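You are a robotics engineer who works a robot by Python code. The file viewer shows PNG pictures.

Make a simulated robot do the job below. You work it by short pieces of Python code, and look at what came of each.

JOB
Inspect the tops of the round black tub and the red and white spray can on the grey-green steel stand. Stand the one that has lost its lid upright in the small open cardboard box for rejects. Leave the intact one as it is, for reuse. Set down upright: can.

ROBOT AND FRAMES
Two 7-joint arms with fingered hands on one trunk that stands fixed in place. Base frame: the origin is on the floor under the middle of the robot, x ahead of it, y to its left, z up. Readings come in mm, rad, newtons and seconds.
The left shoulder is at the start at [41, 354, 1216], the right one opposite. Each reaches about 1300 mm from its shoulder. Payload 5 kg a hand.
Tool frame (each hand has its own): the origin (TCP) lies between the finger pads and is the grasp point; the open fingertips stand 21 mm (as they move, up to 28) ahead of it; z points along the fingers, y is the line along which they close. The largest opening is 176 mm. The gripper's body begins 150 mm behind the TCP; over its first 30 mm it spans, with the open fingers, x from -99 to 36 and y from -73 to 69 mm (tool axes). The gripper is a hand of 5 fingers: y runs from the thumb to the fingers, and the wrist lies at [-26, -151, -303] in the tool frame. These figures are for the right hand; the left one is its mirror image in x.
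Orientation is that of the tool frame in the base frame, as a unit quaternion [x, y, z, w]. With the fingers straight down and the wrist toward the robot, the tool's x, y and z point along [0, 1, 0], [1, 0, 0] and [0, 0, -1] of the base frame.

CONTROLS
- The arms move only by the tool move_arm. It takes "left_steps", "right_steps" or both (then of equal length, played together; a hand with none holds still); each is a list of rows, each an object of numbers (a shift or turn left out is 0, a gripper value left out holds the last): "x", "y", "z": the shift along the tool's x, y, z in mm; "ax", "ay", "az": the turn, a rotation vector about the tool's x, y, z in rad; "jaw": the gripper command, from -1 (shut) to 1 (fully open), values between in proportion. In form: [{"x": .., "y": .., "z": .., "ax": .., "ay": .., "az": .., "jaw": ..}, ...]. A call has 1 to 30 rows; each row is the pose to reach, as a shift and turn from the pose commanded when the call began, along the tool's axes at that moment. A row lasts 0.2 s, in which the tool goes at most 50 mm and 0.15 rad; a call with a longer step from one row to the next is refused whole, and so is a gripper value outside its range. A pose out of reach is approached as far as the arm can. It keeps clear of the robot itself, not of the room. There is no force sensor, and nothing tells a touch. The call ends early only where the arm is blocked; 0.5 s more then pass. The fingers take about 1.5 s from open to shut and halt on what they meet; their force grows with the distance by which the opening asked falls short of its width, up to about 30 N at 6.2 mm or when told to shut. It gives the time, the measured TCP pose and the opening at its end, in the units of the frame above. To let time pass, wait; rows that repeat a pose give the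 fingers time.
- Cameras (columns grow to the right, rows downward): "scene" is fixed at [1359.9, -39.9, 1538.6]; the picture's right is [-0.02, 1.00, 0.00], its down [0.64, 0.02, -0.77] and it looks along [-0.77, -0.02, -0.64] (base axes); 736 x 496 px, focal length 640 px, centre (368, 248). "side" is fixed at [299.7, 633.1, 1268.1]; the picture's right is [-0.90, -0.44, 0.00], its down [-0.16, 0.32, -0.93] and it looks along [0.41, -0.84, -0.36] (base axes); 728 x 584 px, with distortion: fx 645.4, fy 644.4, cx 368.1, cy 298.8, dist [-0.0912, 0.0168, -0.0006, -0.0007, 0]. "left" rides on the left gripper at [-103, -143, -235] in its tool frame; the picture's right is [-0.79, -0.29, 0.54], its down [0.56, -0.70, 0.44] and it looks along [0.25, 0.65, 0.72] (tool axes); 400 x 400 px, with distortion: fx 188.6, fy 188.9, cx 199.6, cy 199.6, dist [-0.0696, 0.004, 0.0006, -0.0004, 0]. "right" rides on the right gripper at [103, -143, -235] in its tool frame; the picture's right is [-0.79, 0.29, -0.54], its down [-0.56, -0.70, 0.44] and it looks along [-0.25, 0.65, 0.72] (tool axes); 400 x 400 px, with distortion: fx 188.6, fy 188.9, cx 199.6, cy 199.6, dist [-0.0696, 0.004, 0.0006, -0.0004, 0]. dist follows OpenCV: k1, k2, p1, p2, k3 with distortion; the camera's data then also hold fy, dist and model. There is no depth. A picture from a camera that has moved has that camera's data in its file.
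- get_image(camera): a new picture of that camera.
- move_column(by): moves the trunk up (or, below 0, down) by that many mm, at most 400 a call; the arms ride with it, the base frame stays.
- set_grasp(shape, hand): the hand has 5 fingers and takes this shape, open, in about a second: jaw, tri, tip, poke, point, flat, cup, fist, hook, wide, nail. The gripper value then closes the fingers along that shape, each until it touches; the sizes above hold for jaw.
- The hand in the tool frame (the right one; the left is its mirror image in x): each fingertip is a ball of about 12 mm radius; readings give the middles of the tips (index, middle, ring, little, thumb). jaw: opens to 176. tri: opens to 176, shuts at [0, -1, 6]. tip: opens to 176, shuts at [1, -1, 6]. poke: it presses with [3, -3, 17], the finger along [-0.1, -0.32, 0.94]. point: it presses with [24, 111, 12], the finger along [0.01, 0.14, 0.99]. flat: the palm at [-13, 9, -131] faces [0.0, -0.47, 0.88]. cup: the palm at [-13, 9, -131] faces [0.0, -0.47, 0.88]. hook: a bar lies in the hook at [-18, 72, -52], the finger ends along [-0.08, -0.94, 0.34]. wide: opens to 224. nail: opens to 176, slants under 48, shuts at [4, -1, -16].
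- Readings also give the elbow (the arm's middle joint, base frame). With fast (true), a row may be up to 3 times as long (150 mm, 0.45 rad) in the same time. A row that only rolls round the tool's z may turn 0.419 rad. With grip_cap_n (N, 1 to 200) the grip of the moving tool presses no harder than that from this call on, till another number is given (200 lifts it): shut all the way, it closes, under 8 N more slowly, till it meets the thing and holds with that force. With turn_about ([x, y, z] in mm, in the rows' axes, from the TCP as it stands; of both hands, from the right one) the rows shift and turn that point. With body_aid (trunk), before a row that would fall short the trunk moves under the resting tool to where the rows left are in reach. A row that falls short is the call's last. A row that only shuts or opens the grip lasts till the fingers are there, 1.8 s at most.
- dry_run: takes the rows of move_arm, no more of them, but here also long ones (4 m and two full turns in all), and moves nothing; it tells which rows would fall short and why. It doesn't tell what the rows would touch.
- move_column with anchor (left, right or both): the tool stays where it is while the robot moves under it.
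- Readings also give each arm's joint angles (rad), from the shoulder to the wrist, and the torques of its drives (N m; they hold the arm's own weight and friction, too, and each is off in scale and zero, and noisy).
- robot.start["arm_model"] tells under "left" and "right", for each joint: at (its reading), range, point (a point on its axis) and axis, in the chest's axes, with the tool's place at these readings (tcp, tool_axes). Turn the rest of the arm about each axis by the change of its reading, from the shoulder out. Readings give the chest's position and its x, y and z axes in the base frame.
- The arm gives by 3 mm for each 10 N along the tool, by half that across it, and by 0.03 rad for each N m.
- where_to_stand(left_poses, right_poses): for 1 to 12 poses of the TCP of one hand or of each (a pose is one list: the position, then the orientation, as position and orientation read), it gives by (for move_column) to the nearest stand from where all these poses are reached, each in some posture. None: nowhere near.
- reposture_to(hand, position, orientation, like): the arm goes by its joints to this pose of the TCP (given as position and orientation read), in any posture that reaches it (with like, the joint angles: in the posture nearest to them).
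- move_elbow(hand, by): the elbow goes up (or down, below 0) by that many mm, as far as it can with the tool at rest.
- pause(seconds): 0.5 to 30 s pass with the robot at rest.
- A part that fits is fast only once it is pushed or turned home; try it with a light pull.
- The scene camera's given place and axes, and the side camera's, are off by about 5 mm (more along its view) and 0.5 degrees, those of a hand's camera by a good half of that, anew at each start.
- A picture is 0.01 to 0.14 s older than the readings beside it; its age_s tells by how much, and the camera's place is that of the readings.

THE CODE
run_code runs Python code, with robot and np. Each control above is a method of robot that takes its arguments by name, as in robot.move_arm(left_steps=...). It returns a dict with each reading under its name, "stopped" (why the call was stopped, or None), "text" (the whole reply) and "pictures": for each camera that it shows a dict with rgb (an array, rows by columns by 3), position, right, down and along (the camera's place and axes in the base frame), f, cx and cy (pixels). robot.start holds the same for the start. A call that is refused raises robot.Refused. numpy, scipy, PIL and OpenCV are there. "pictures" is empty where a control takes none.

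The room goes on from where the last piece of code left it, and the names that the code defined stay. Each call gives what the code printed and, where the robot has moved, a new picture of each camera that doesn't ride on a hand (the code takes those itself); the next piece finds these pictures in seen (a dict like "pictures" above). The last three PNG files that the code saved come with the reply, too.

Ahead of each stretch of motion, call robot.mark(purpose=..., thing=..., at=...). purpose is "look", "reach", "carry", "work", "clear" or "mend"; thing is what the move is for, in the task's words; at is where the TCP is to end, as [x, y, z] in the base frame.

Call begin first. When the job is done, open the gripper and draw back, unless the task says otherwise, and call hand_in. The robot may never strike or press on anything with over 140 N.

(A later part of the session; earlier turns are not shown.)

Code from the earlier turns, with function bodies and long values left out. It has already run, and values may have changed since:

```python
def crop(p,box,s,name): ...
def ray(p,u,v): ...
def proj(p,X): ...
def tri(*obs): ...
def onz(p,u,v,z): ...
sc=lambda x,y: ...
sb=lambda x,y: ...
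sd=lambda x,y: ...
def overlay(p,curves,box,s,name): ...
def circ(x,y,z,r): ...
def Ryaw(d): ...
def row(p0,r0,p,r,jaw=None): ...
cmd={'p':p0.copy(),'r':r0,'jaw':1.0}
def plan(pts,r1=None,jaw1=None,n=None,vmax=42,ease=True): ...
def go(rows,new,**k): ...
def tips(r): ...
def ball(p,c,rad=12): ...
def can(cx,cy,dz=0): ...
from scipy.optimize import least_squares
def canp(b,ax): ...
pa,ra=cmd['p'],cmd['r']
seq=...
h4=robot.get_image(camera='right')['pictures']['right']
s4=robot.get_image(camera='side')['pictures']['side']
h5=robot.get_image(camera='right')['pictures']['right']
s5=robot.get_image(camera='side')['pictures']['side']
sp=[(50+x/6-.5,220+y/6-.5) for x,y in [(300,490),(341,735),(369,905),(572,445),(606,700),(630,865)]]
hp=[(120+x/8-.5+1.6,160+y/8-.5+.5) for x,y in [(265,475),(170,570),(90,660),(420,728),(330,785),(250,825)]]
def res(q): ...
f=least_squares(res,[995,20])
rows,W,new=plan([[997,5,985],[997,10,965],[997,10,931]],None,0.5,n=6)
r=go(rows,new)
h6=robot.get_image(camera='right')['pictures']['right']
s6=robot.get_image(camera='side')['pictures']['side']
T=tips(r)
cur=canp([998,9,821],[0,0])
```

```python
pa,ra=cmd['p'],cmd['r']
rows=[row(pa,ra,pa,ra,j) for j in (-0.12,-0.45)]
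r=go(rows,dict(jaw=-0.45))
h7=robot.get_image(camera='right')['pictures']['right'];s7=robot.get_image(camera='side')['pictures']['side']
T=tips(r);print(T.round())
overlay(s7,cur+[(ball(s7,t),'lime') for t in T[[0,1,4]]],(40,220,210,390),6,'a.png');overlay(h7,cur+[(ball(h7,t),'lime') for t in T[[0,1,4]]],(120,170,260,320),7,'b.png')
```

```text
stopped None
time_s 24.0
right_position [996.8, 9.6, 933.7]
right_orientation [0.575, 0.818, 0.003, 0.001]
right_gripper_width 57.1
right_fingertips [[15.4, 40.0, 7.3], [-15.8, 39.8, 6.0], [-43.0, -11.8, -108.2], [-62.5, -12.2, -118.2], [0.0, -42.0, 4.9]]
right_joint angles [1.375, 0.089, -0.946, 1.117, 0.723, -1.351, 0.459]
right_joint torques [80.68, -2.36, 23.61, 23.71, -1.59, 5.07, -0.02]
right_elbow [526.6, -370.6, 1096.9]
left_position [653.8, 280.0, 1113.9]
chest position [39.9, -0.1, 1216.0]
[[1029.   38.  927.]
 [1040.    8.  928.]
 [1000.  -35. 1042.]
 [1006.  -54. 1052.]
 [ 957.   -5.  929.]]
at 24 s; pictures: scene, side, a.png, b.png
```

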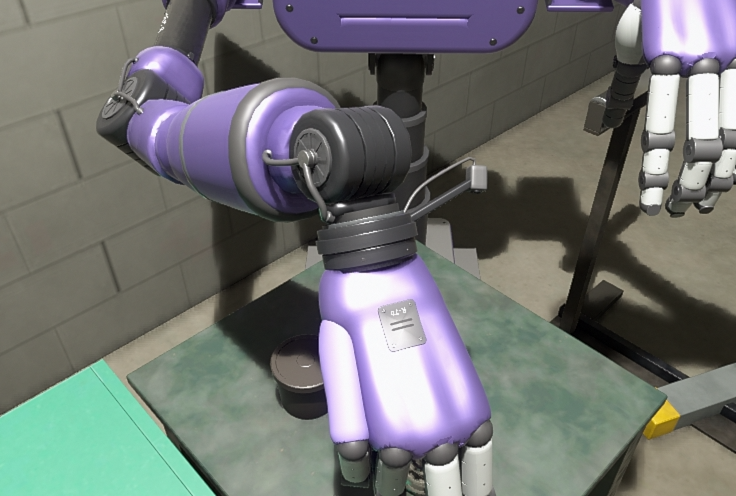

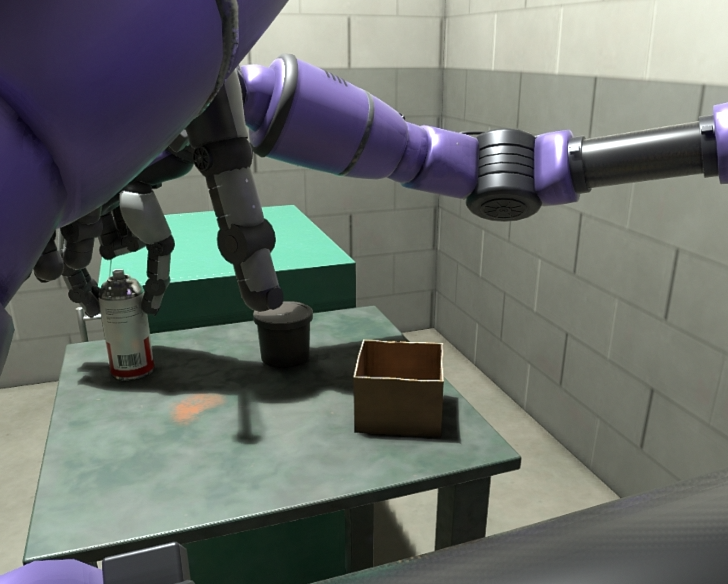

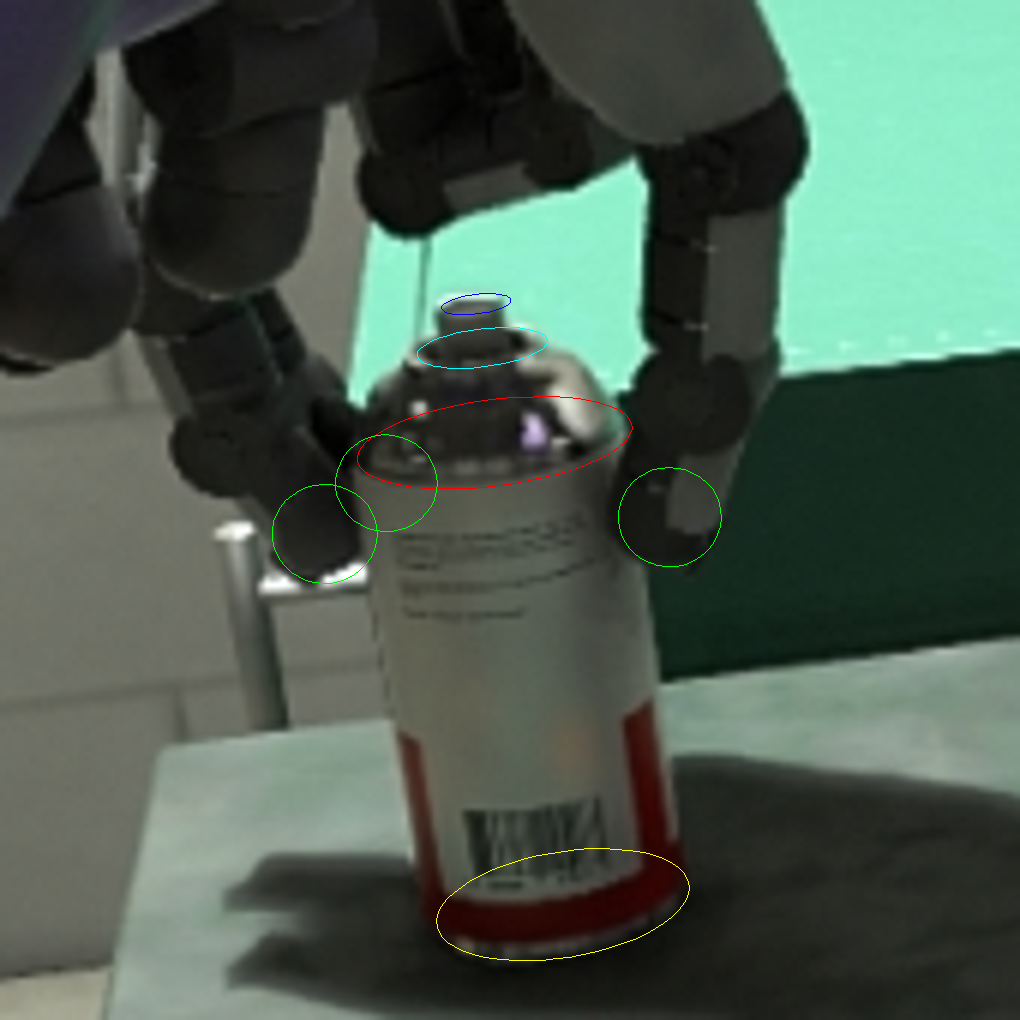

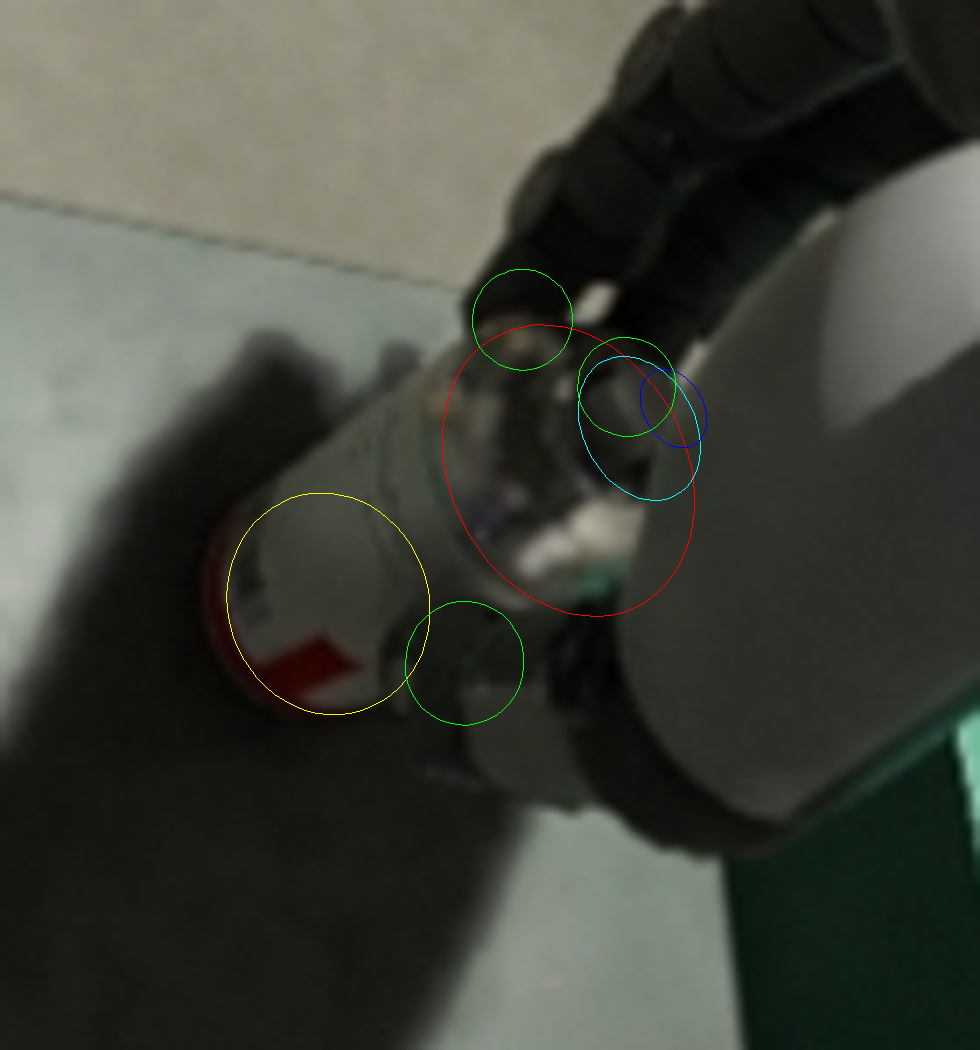

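```python
robot.mark(purpose='carry',thing='red and white spray can',at=[587,-57,936])
rows,W,new=plan([[997,10,1040],[990,10,1075],[800,-10,1065],[595,-55,1075],[587,-57,1060],[587,-57,1035]],None,None,n=20)
print(W.round())
d=robot.dry_run(right_steps=rows);print(d['text'])
assert 'every row is in reach' in d['text']
r=go(rows,new)
h8=robot.get_image(camera='right')['pictures']['right'];s8=robot.get_image(camera='side')['pictures']['side'];c8=robot.get_image(camera='scene')['pictures']['scene']
box=np.array([[657.2,-90.2,900],[619.7,10.8,900],[518.7,-26.9,900],[556,-128.6,900],[657.2,-90.2,900]])
def held(r):
    p=np.array(r['right_position']);return canp([p[0]+1.5,p[1]-1,p[2]-112.7],[0,0])+[(box,'magenta')]
overlay(s8,held(r),(320,230,490,450),5,'a.png');overlay(h8,held(r),(90,170,260,340),6,'b.png');overlay(c8,held(r),(290,130,450,330),5,'c.png')
```

```text
[[ 997.   10.  937.]
 [ 997.   10.  952.]
 [ 995.   10.  974.]
 [ 988.    9. 1001.]
 [ 970.    7. 1025.]
 [ 944.    4. 1040.]
 [ 915.   -0. 1050.]
 [ 885.   -5. 1056.]
 [ 855.   -9. 1060.]
 [ 825.  -14. 1063.]
 [ 794.  -19. 1064.]
 [ 764.  -24. 1065.]
 [ 734.  -29. 1066.]
 [ 703.  -34. 1065.]
 [ 673.  -40. 1064.]
 [ 643.  -46. 1062.]
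 [ 617.  -51. 1058.]
 [ 596.  -55. 1052.]
 [ 587.  -57. 1041.]
 [ 587.  -57. 1035.]]
every row is in reach
right fingertips at the last pose, as now bent (base frame): [[619.0, -30.0, 1029.0], [629.0, -60.0, 1030.0], [589.0, -103.0, 1144.0], [596.0, -121.0, 1154.0], [547.0, -73.0, 1031.0]]
stopped None
time_s 29.1
right_position [586.5, -58.8, 1035.3]
right_orientation [0.574, 0.819, 0.0, 0.0]
right_gripper_width 55.8
right_fingertips [[16.2, 39.9, 7.4], [-14.9, 40.3, 5.4], [-44.0, -7.8, -114.0], [-64.9, -9.4, -123.2], [0.0, -42.0, 4.9]]
right_joint angles [1.52, 0.489, -1.121, 2.281, 1.063, -1.792, 1.241]
right_joint torques [53.58, 1.38, 29.12, -0.22, -4.64, 2.2, 0.1]
right_elbow [495.1, -557.4, 1170.5]
left_position [653.8, 279.9, 1113.8]
chest position [38.4, -1.5, 1218.6]
at 29 s; pictures: scene, side, a.png, b.png, c.png
```

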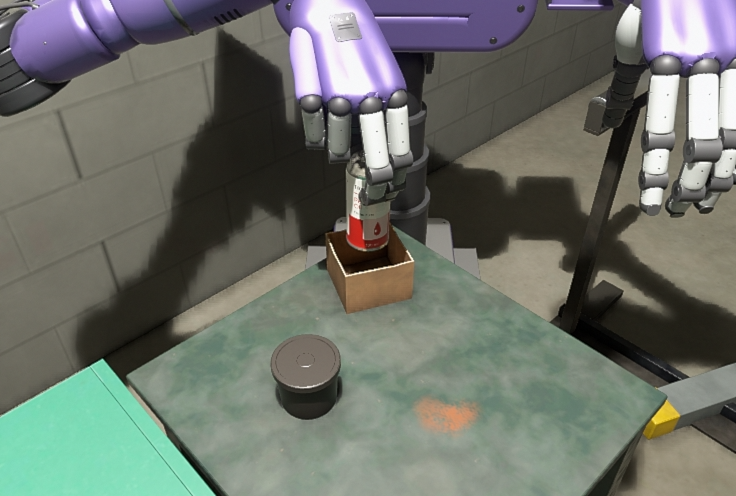

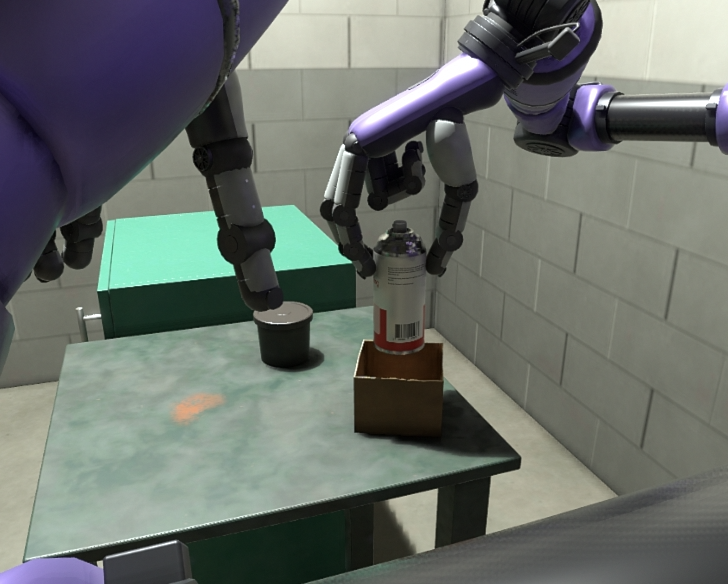

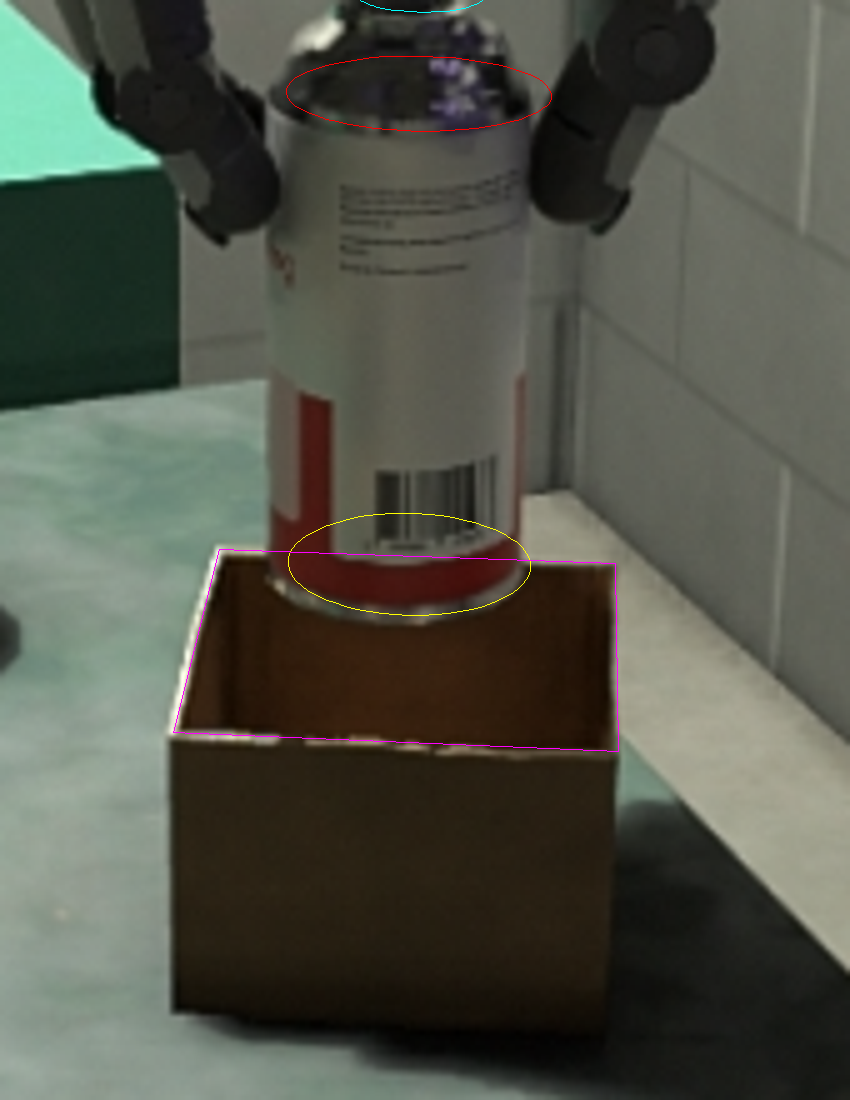

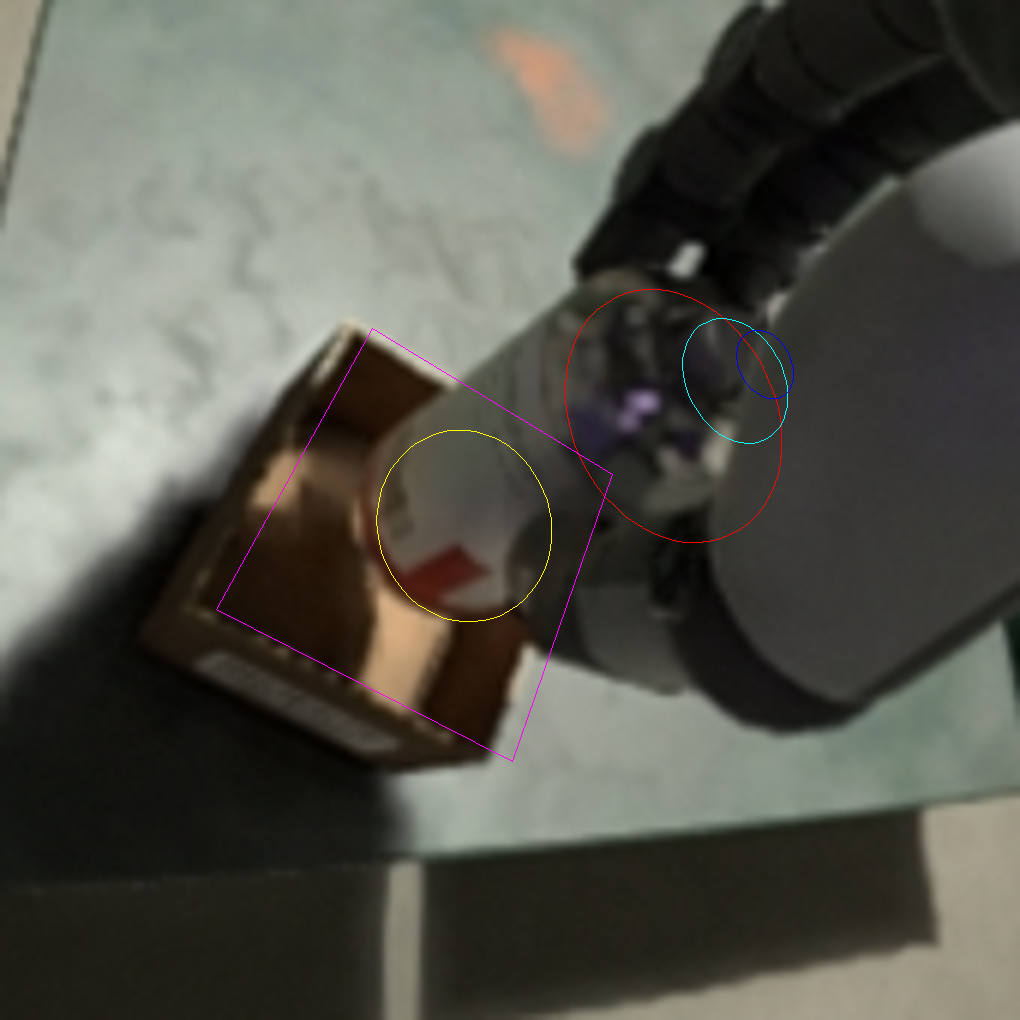

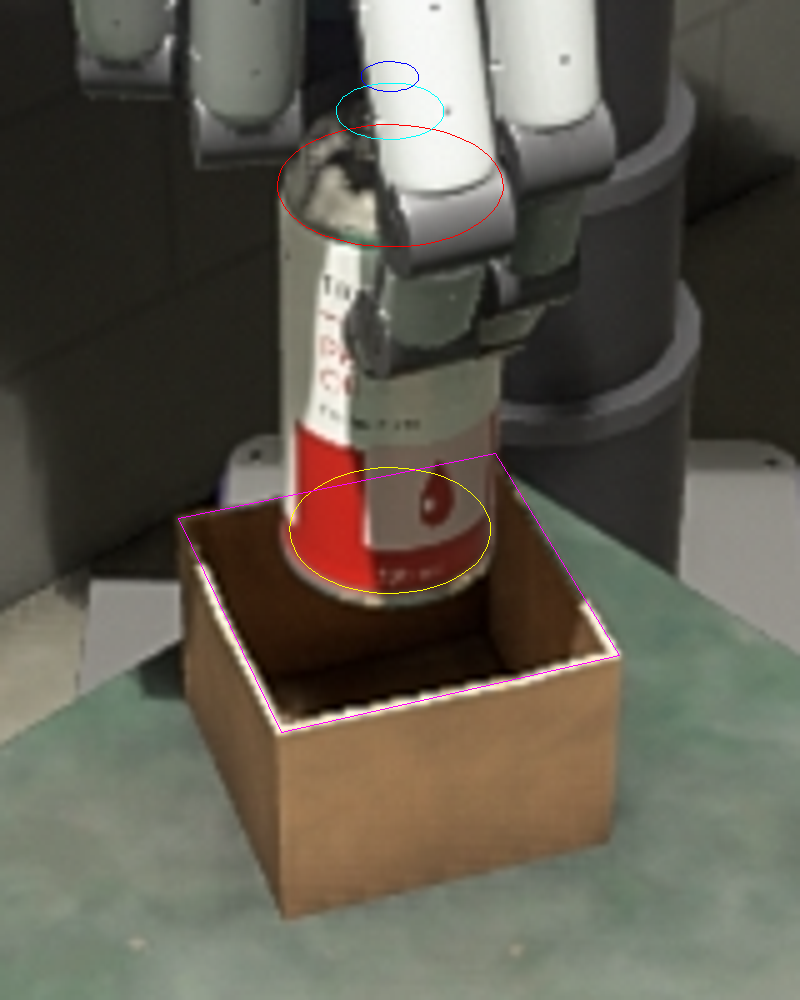

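```python
robot.mark(purpose='carry',thing='red and white spray can',at=[585,-57,934])
pa,ra=cmd['p'],cmd['r']
rows=[row(pa,ra,[x,-57,z],ra) for x,z in [(586,1027),(585,1009),(585,988),(585,968),(585,953),(585,943),(585,937),(585,934)]]
r=go(rows,dict(p=np.array([585,-57,934.])))
h9=robot.get_image(camera='right')['pictures']['right'];s9=robot.get_image(camera='side')['pictures']['side'];c9=robot.get_image(camera='scene')['pictures']['scene']
overlay(s9,held(r),(320,250,490,450),5,'a.png');overlay(h9,held(r),(90,170,260,340),6,'b.png');overlay(c9,held(r),(290,150,450,330),5,'c.png')
```

```text
stopped None
time_s 31.1
right_position [583.5, -59.0, 936.8]
right_orientation [0.573, 0.819, 0.0, 0.001]
right_gripper_width 55.8
right_fingertips [[16.2, 39.9, 7.4], [-14.9, 40.3, 5.4], [-44.0, -7.8, -114.0], [-64.9, -9.4, -123.2], [0.0, -42.0, 4.9]]
right_joint angles [1.393, 0.527, -1.236, 2.325, 0.88, -1.712, 1.253]
right_joint torques [51.61, -0.79, 27.32, 4.64, -3.79, 2.03, 0.08]
right_elbow [476.6, -572.6, 1111.1]
left_position [653.6, 279.9, 1113.8]
chest position [38.7, -0.4, 1215.7]
at 31 s; pictures: scene, side, a.png, b.png, c.png
```

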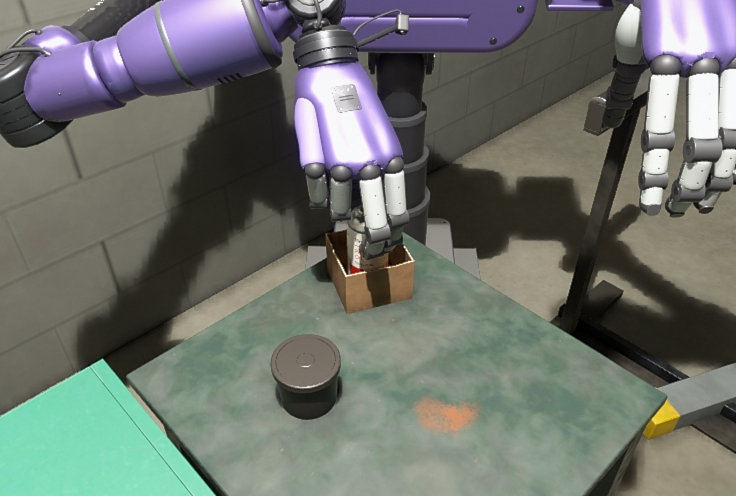

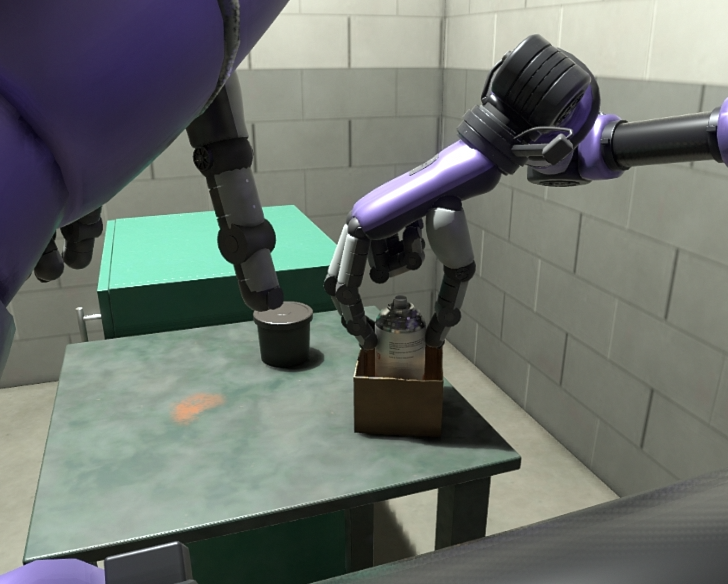

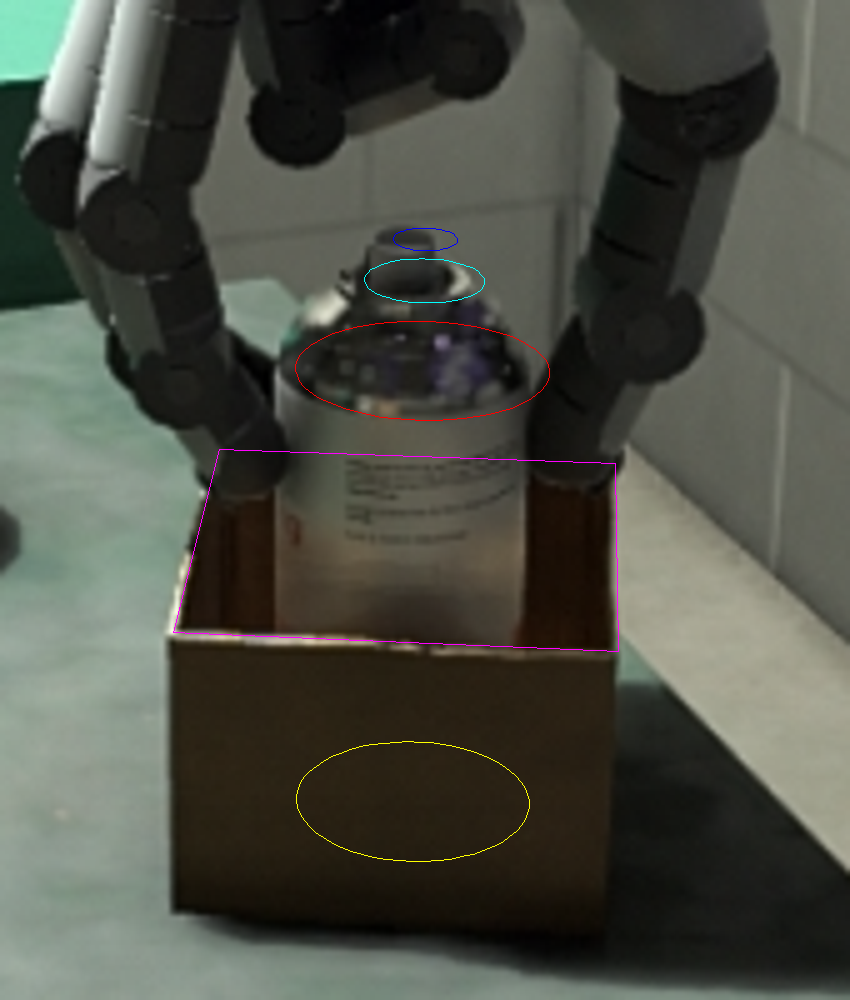

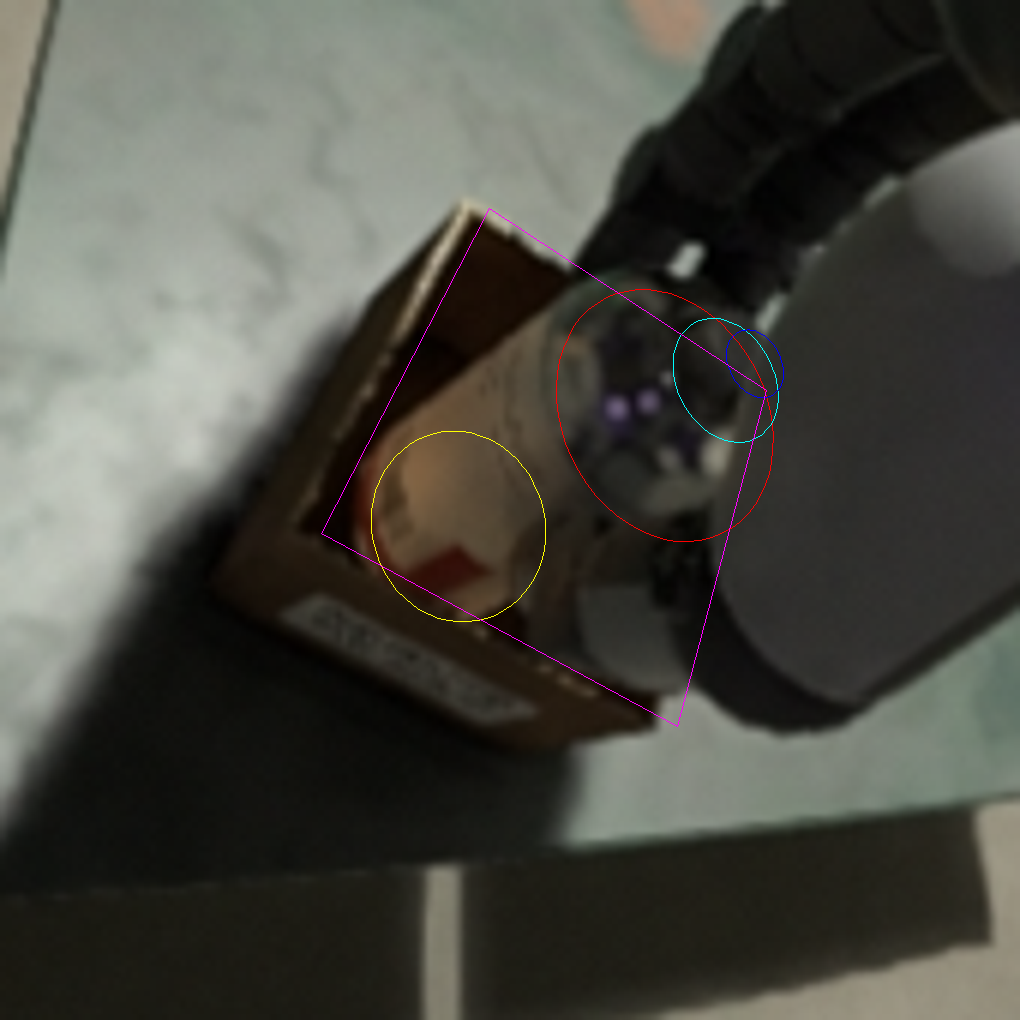

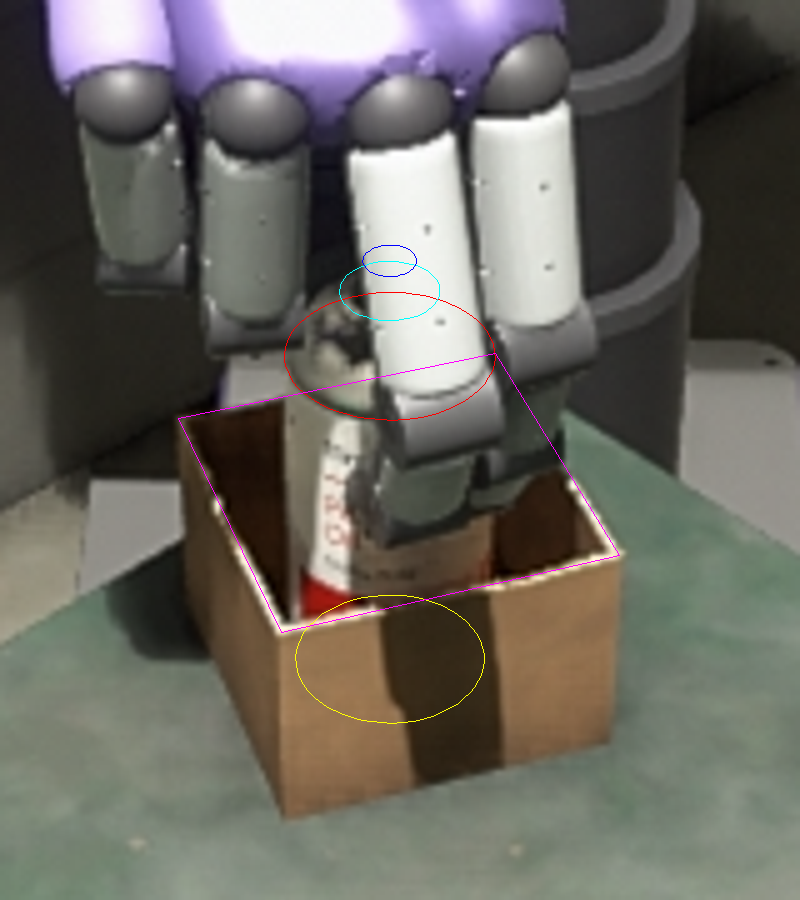

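```python
pa,ra=cmd['p'].copy(),cmd['r']
seq=[([585,-57,931.5],-0.45),([585,-57,931.5],0.15),([585,-57,942],0.28),([585,-57,968],0.42),([585,-57,1002],0.56),([588,-59,1038],0.7),([600,-70,1070],0.84),([616,-88,1092],0.95),([625,-100,1100],1.0)]
rows=[row(pa,ra,p,ra,j) for p,j in seq]
d=robot.dry_run(right_steps=rows);print(d['text'])
assert 'every row is in reach' in d['text']
robot.mark(purpose='clear',thing='red and white spray can',at=[625,-100,1100])
r=go(rows,dict(p=np.array([625,-100,1100.]),jaw=1.0))
hA=robot.get_image(camera='right')['pictures']['right'];sA=robot.get_image(camera='side')['pictures']['side'];cA=robot.get_image(camera='scene')['pictures']['scene']
cur=canp([588,-59,823],[0,0])+[(box,'magenta')]
overlay(sA,cur,(240,250,490,450),4,'a.png');overlay(hA,[],(60,170,260,380),5,'b.png');overlay(cA,cur,(250,160,450,430),4,'c.png')
```

```text
every row is in reach
right fingertips at the last pose, as now bent (base frame): [[656.0, -72.0, 1094.0], [667.0, -102.0, 1095.0], [631.0, -145.0, 1215.0], [636.0, -166.0, 1224.0], [584.0, -116.0, 1096.0]]
stopped None
time_s 34.4
right_position [624.6, -102.7, 1099.2]
right_orientation [0.572, 0.82, -0.001, -0.002]
right_gripper_width 167.3
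right_fingertips [[14.8, 99.9, 5.4], [-15.2, 99.8, 7.2], [-44.3, -11.5, -96.9], [-63.7, -15.7, -107.7], [-0.3, -100.9, 3.1]]
right_joint angles [1.616, 0.574, -1.058, 2.196, 1.199, -1.752, 1.121]
right_joint torques [54.79, 1.68, 28.48, -2.05, -3.91, 2.64, -0.17]
right_elbow [477.0, -597.4, 1212.2]
left_position [653.8, 279.9, 1113.6]
chest position [39.3, -0.1, 1214.5]
at 35 s; pictures: scene, side, a.png, b.png, c.png
```

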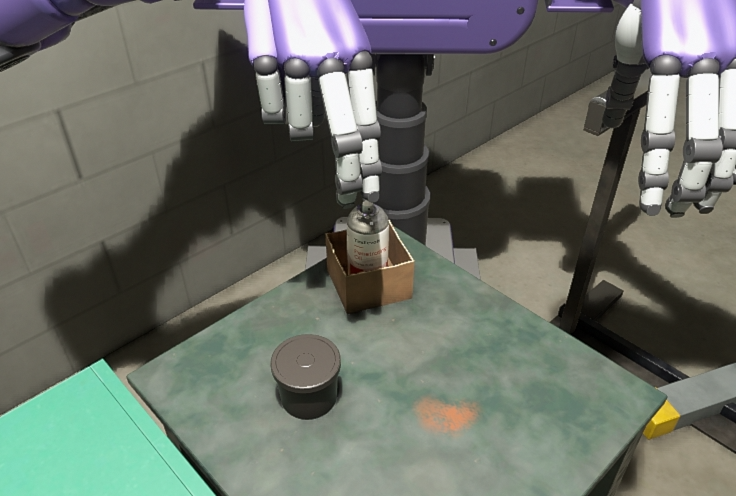

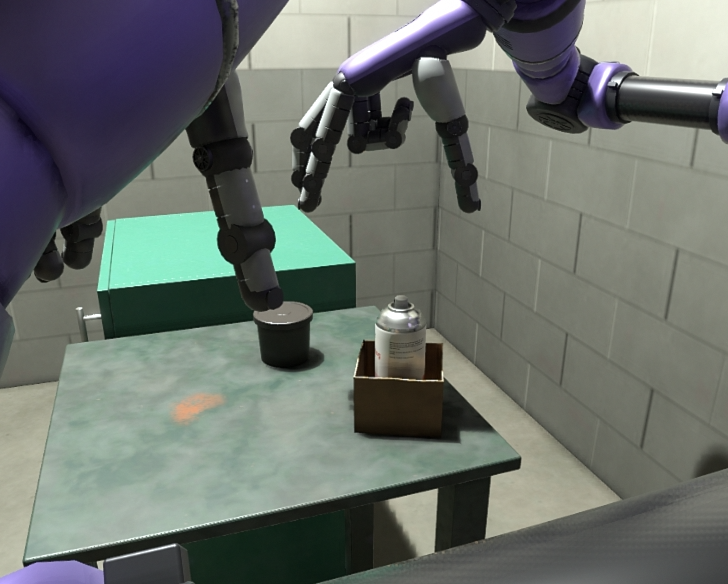

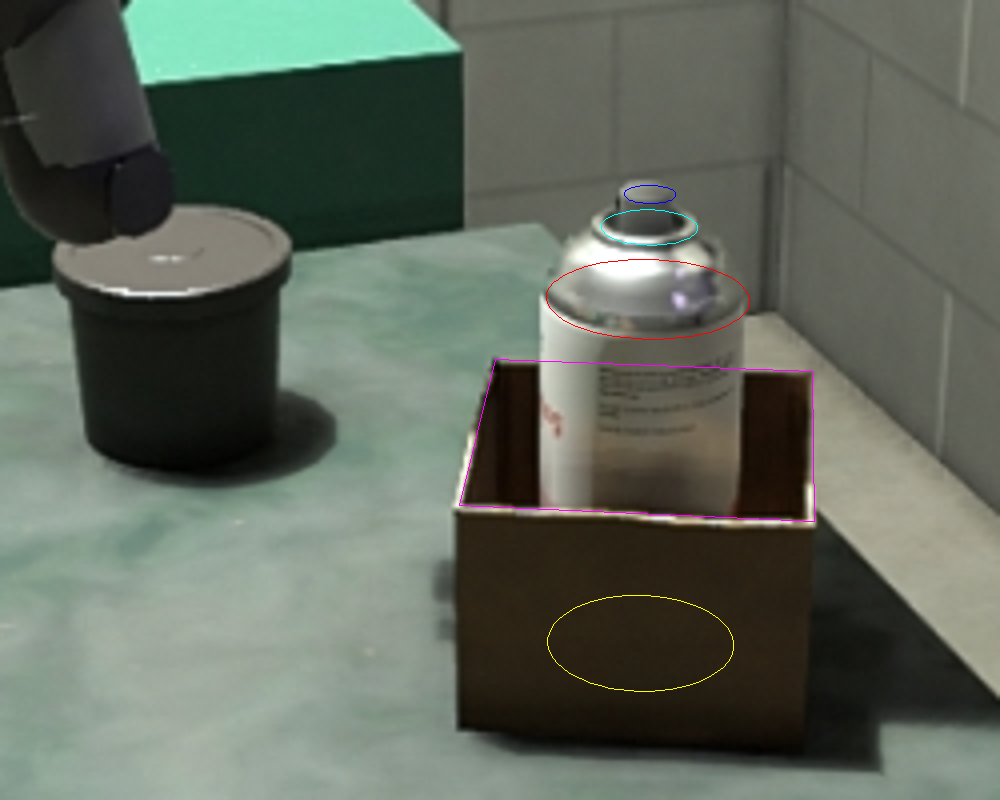

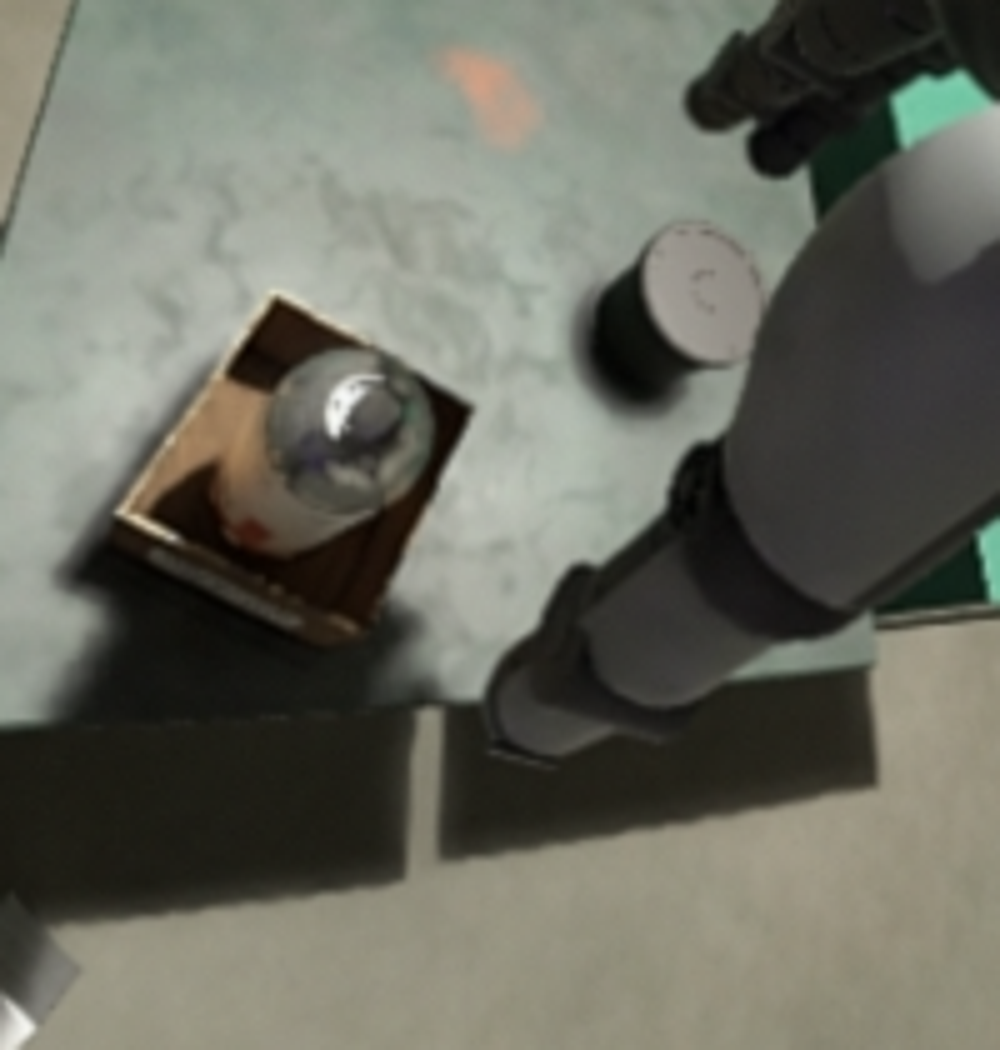

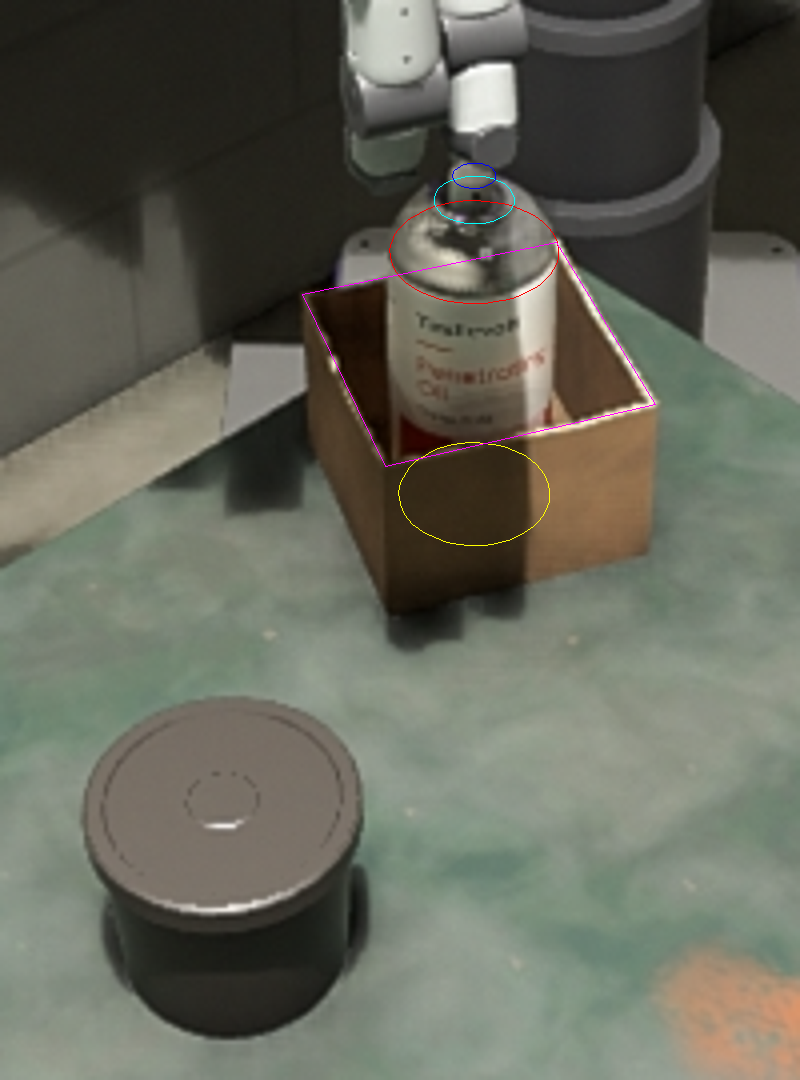

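Request:
hand_in()

```text
Handed in.
```

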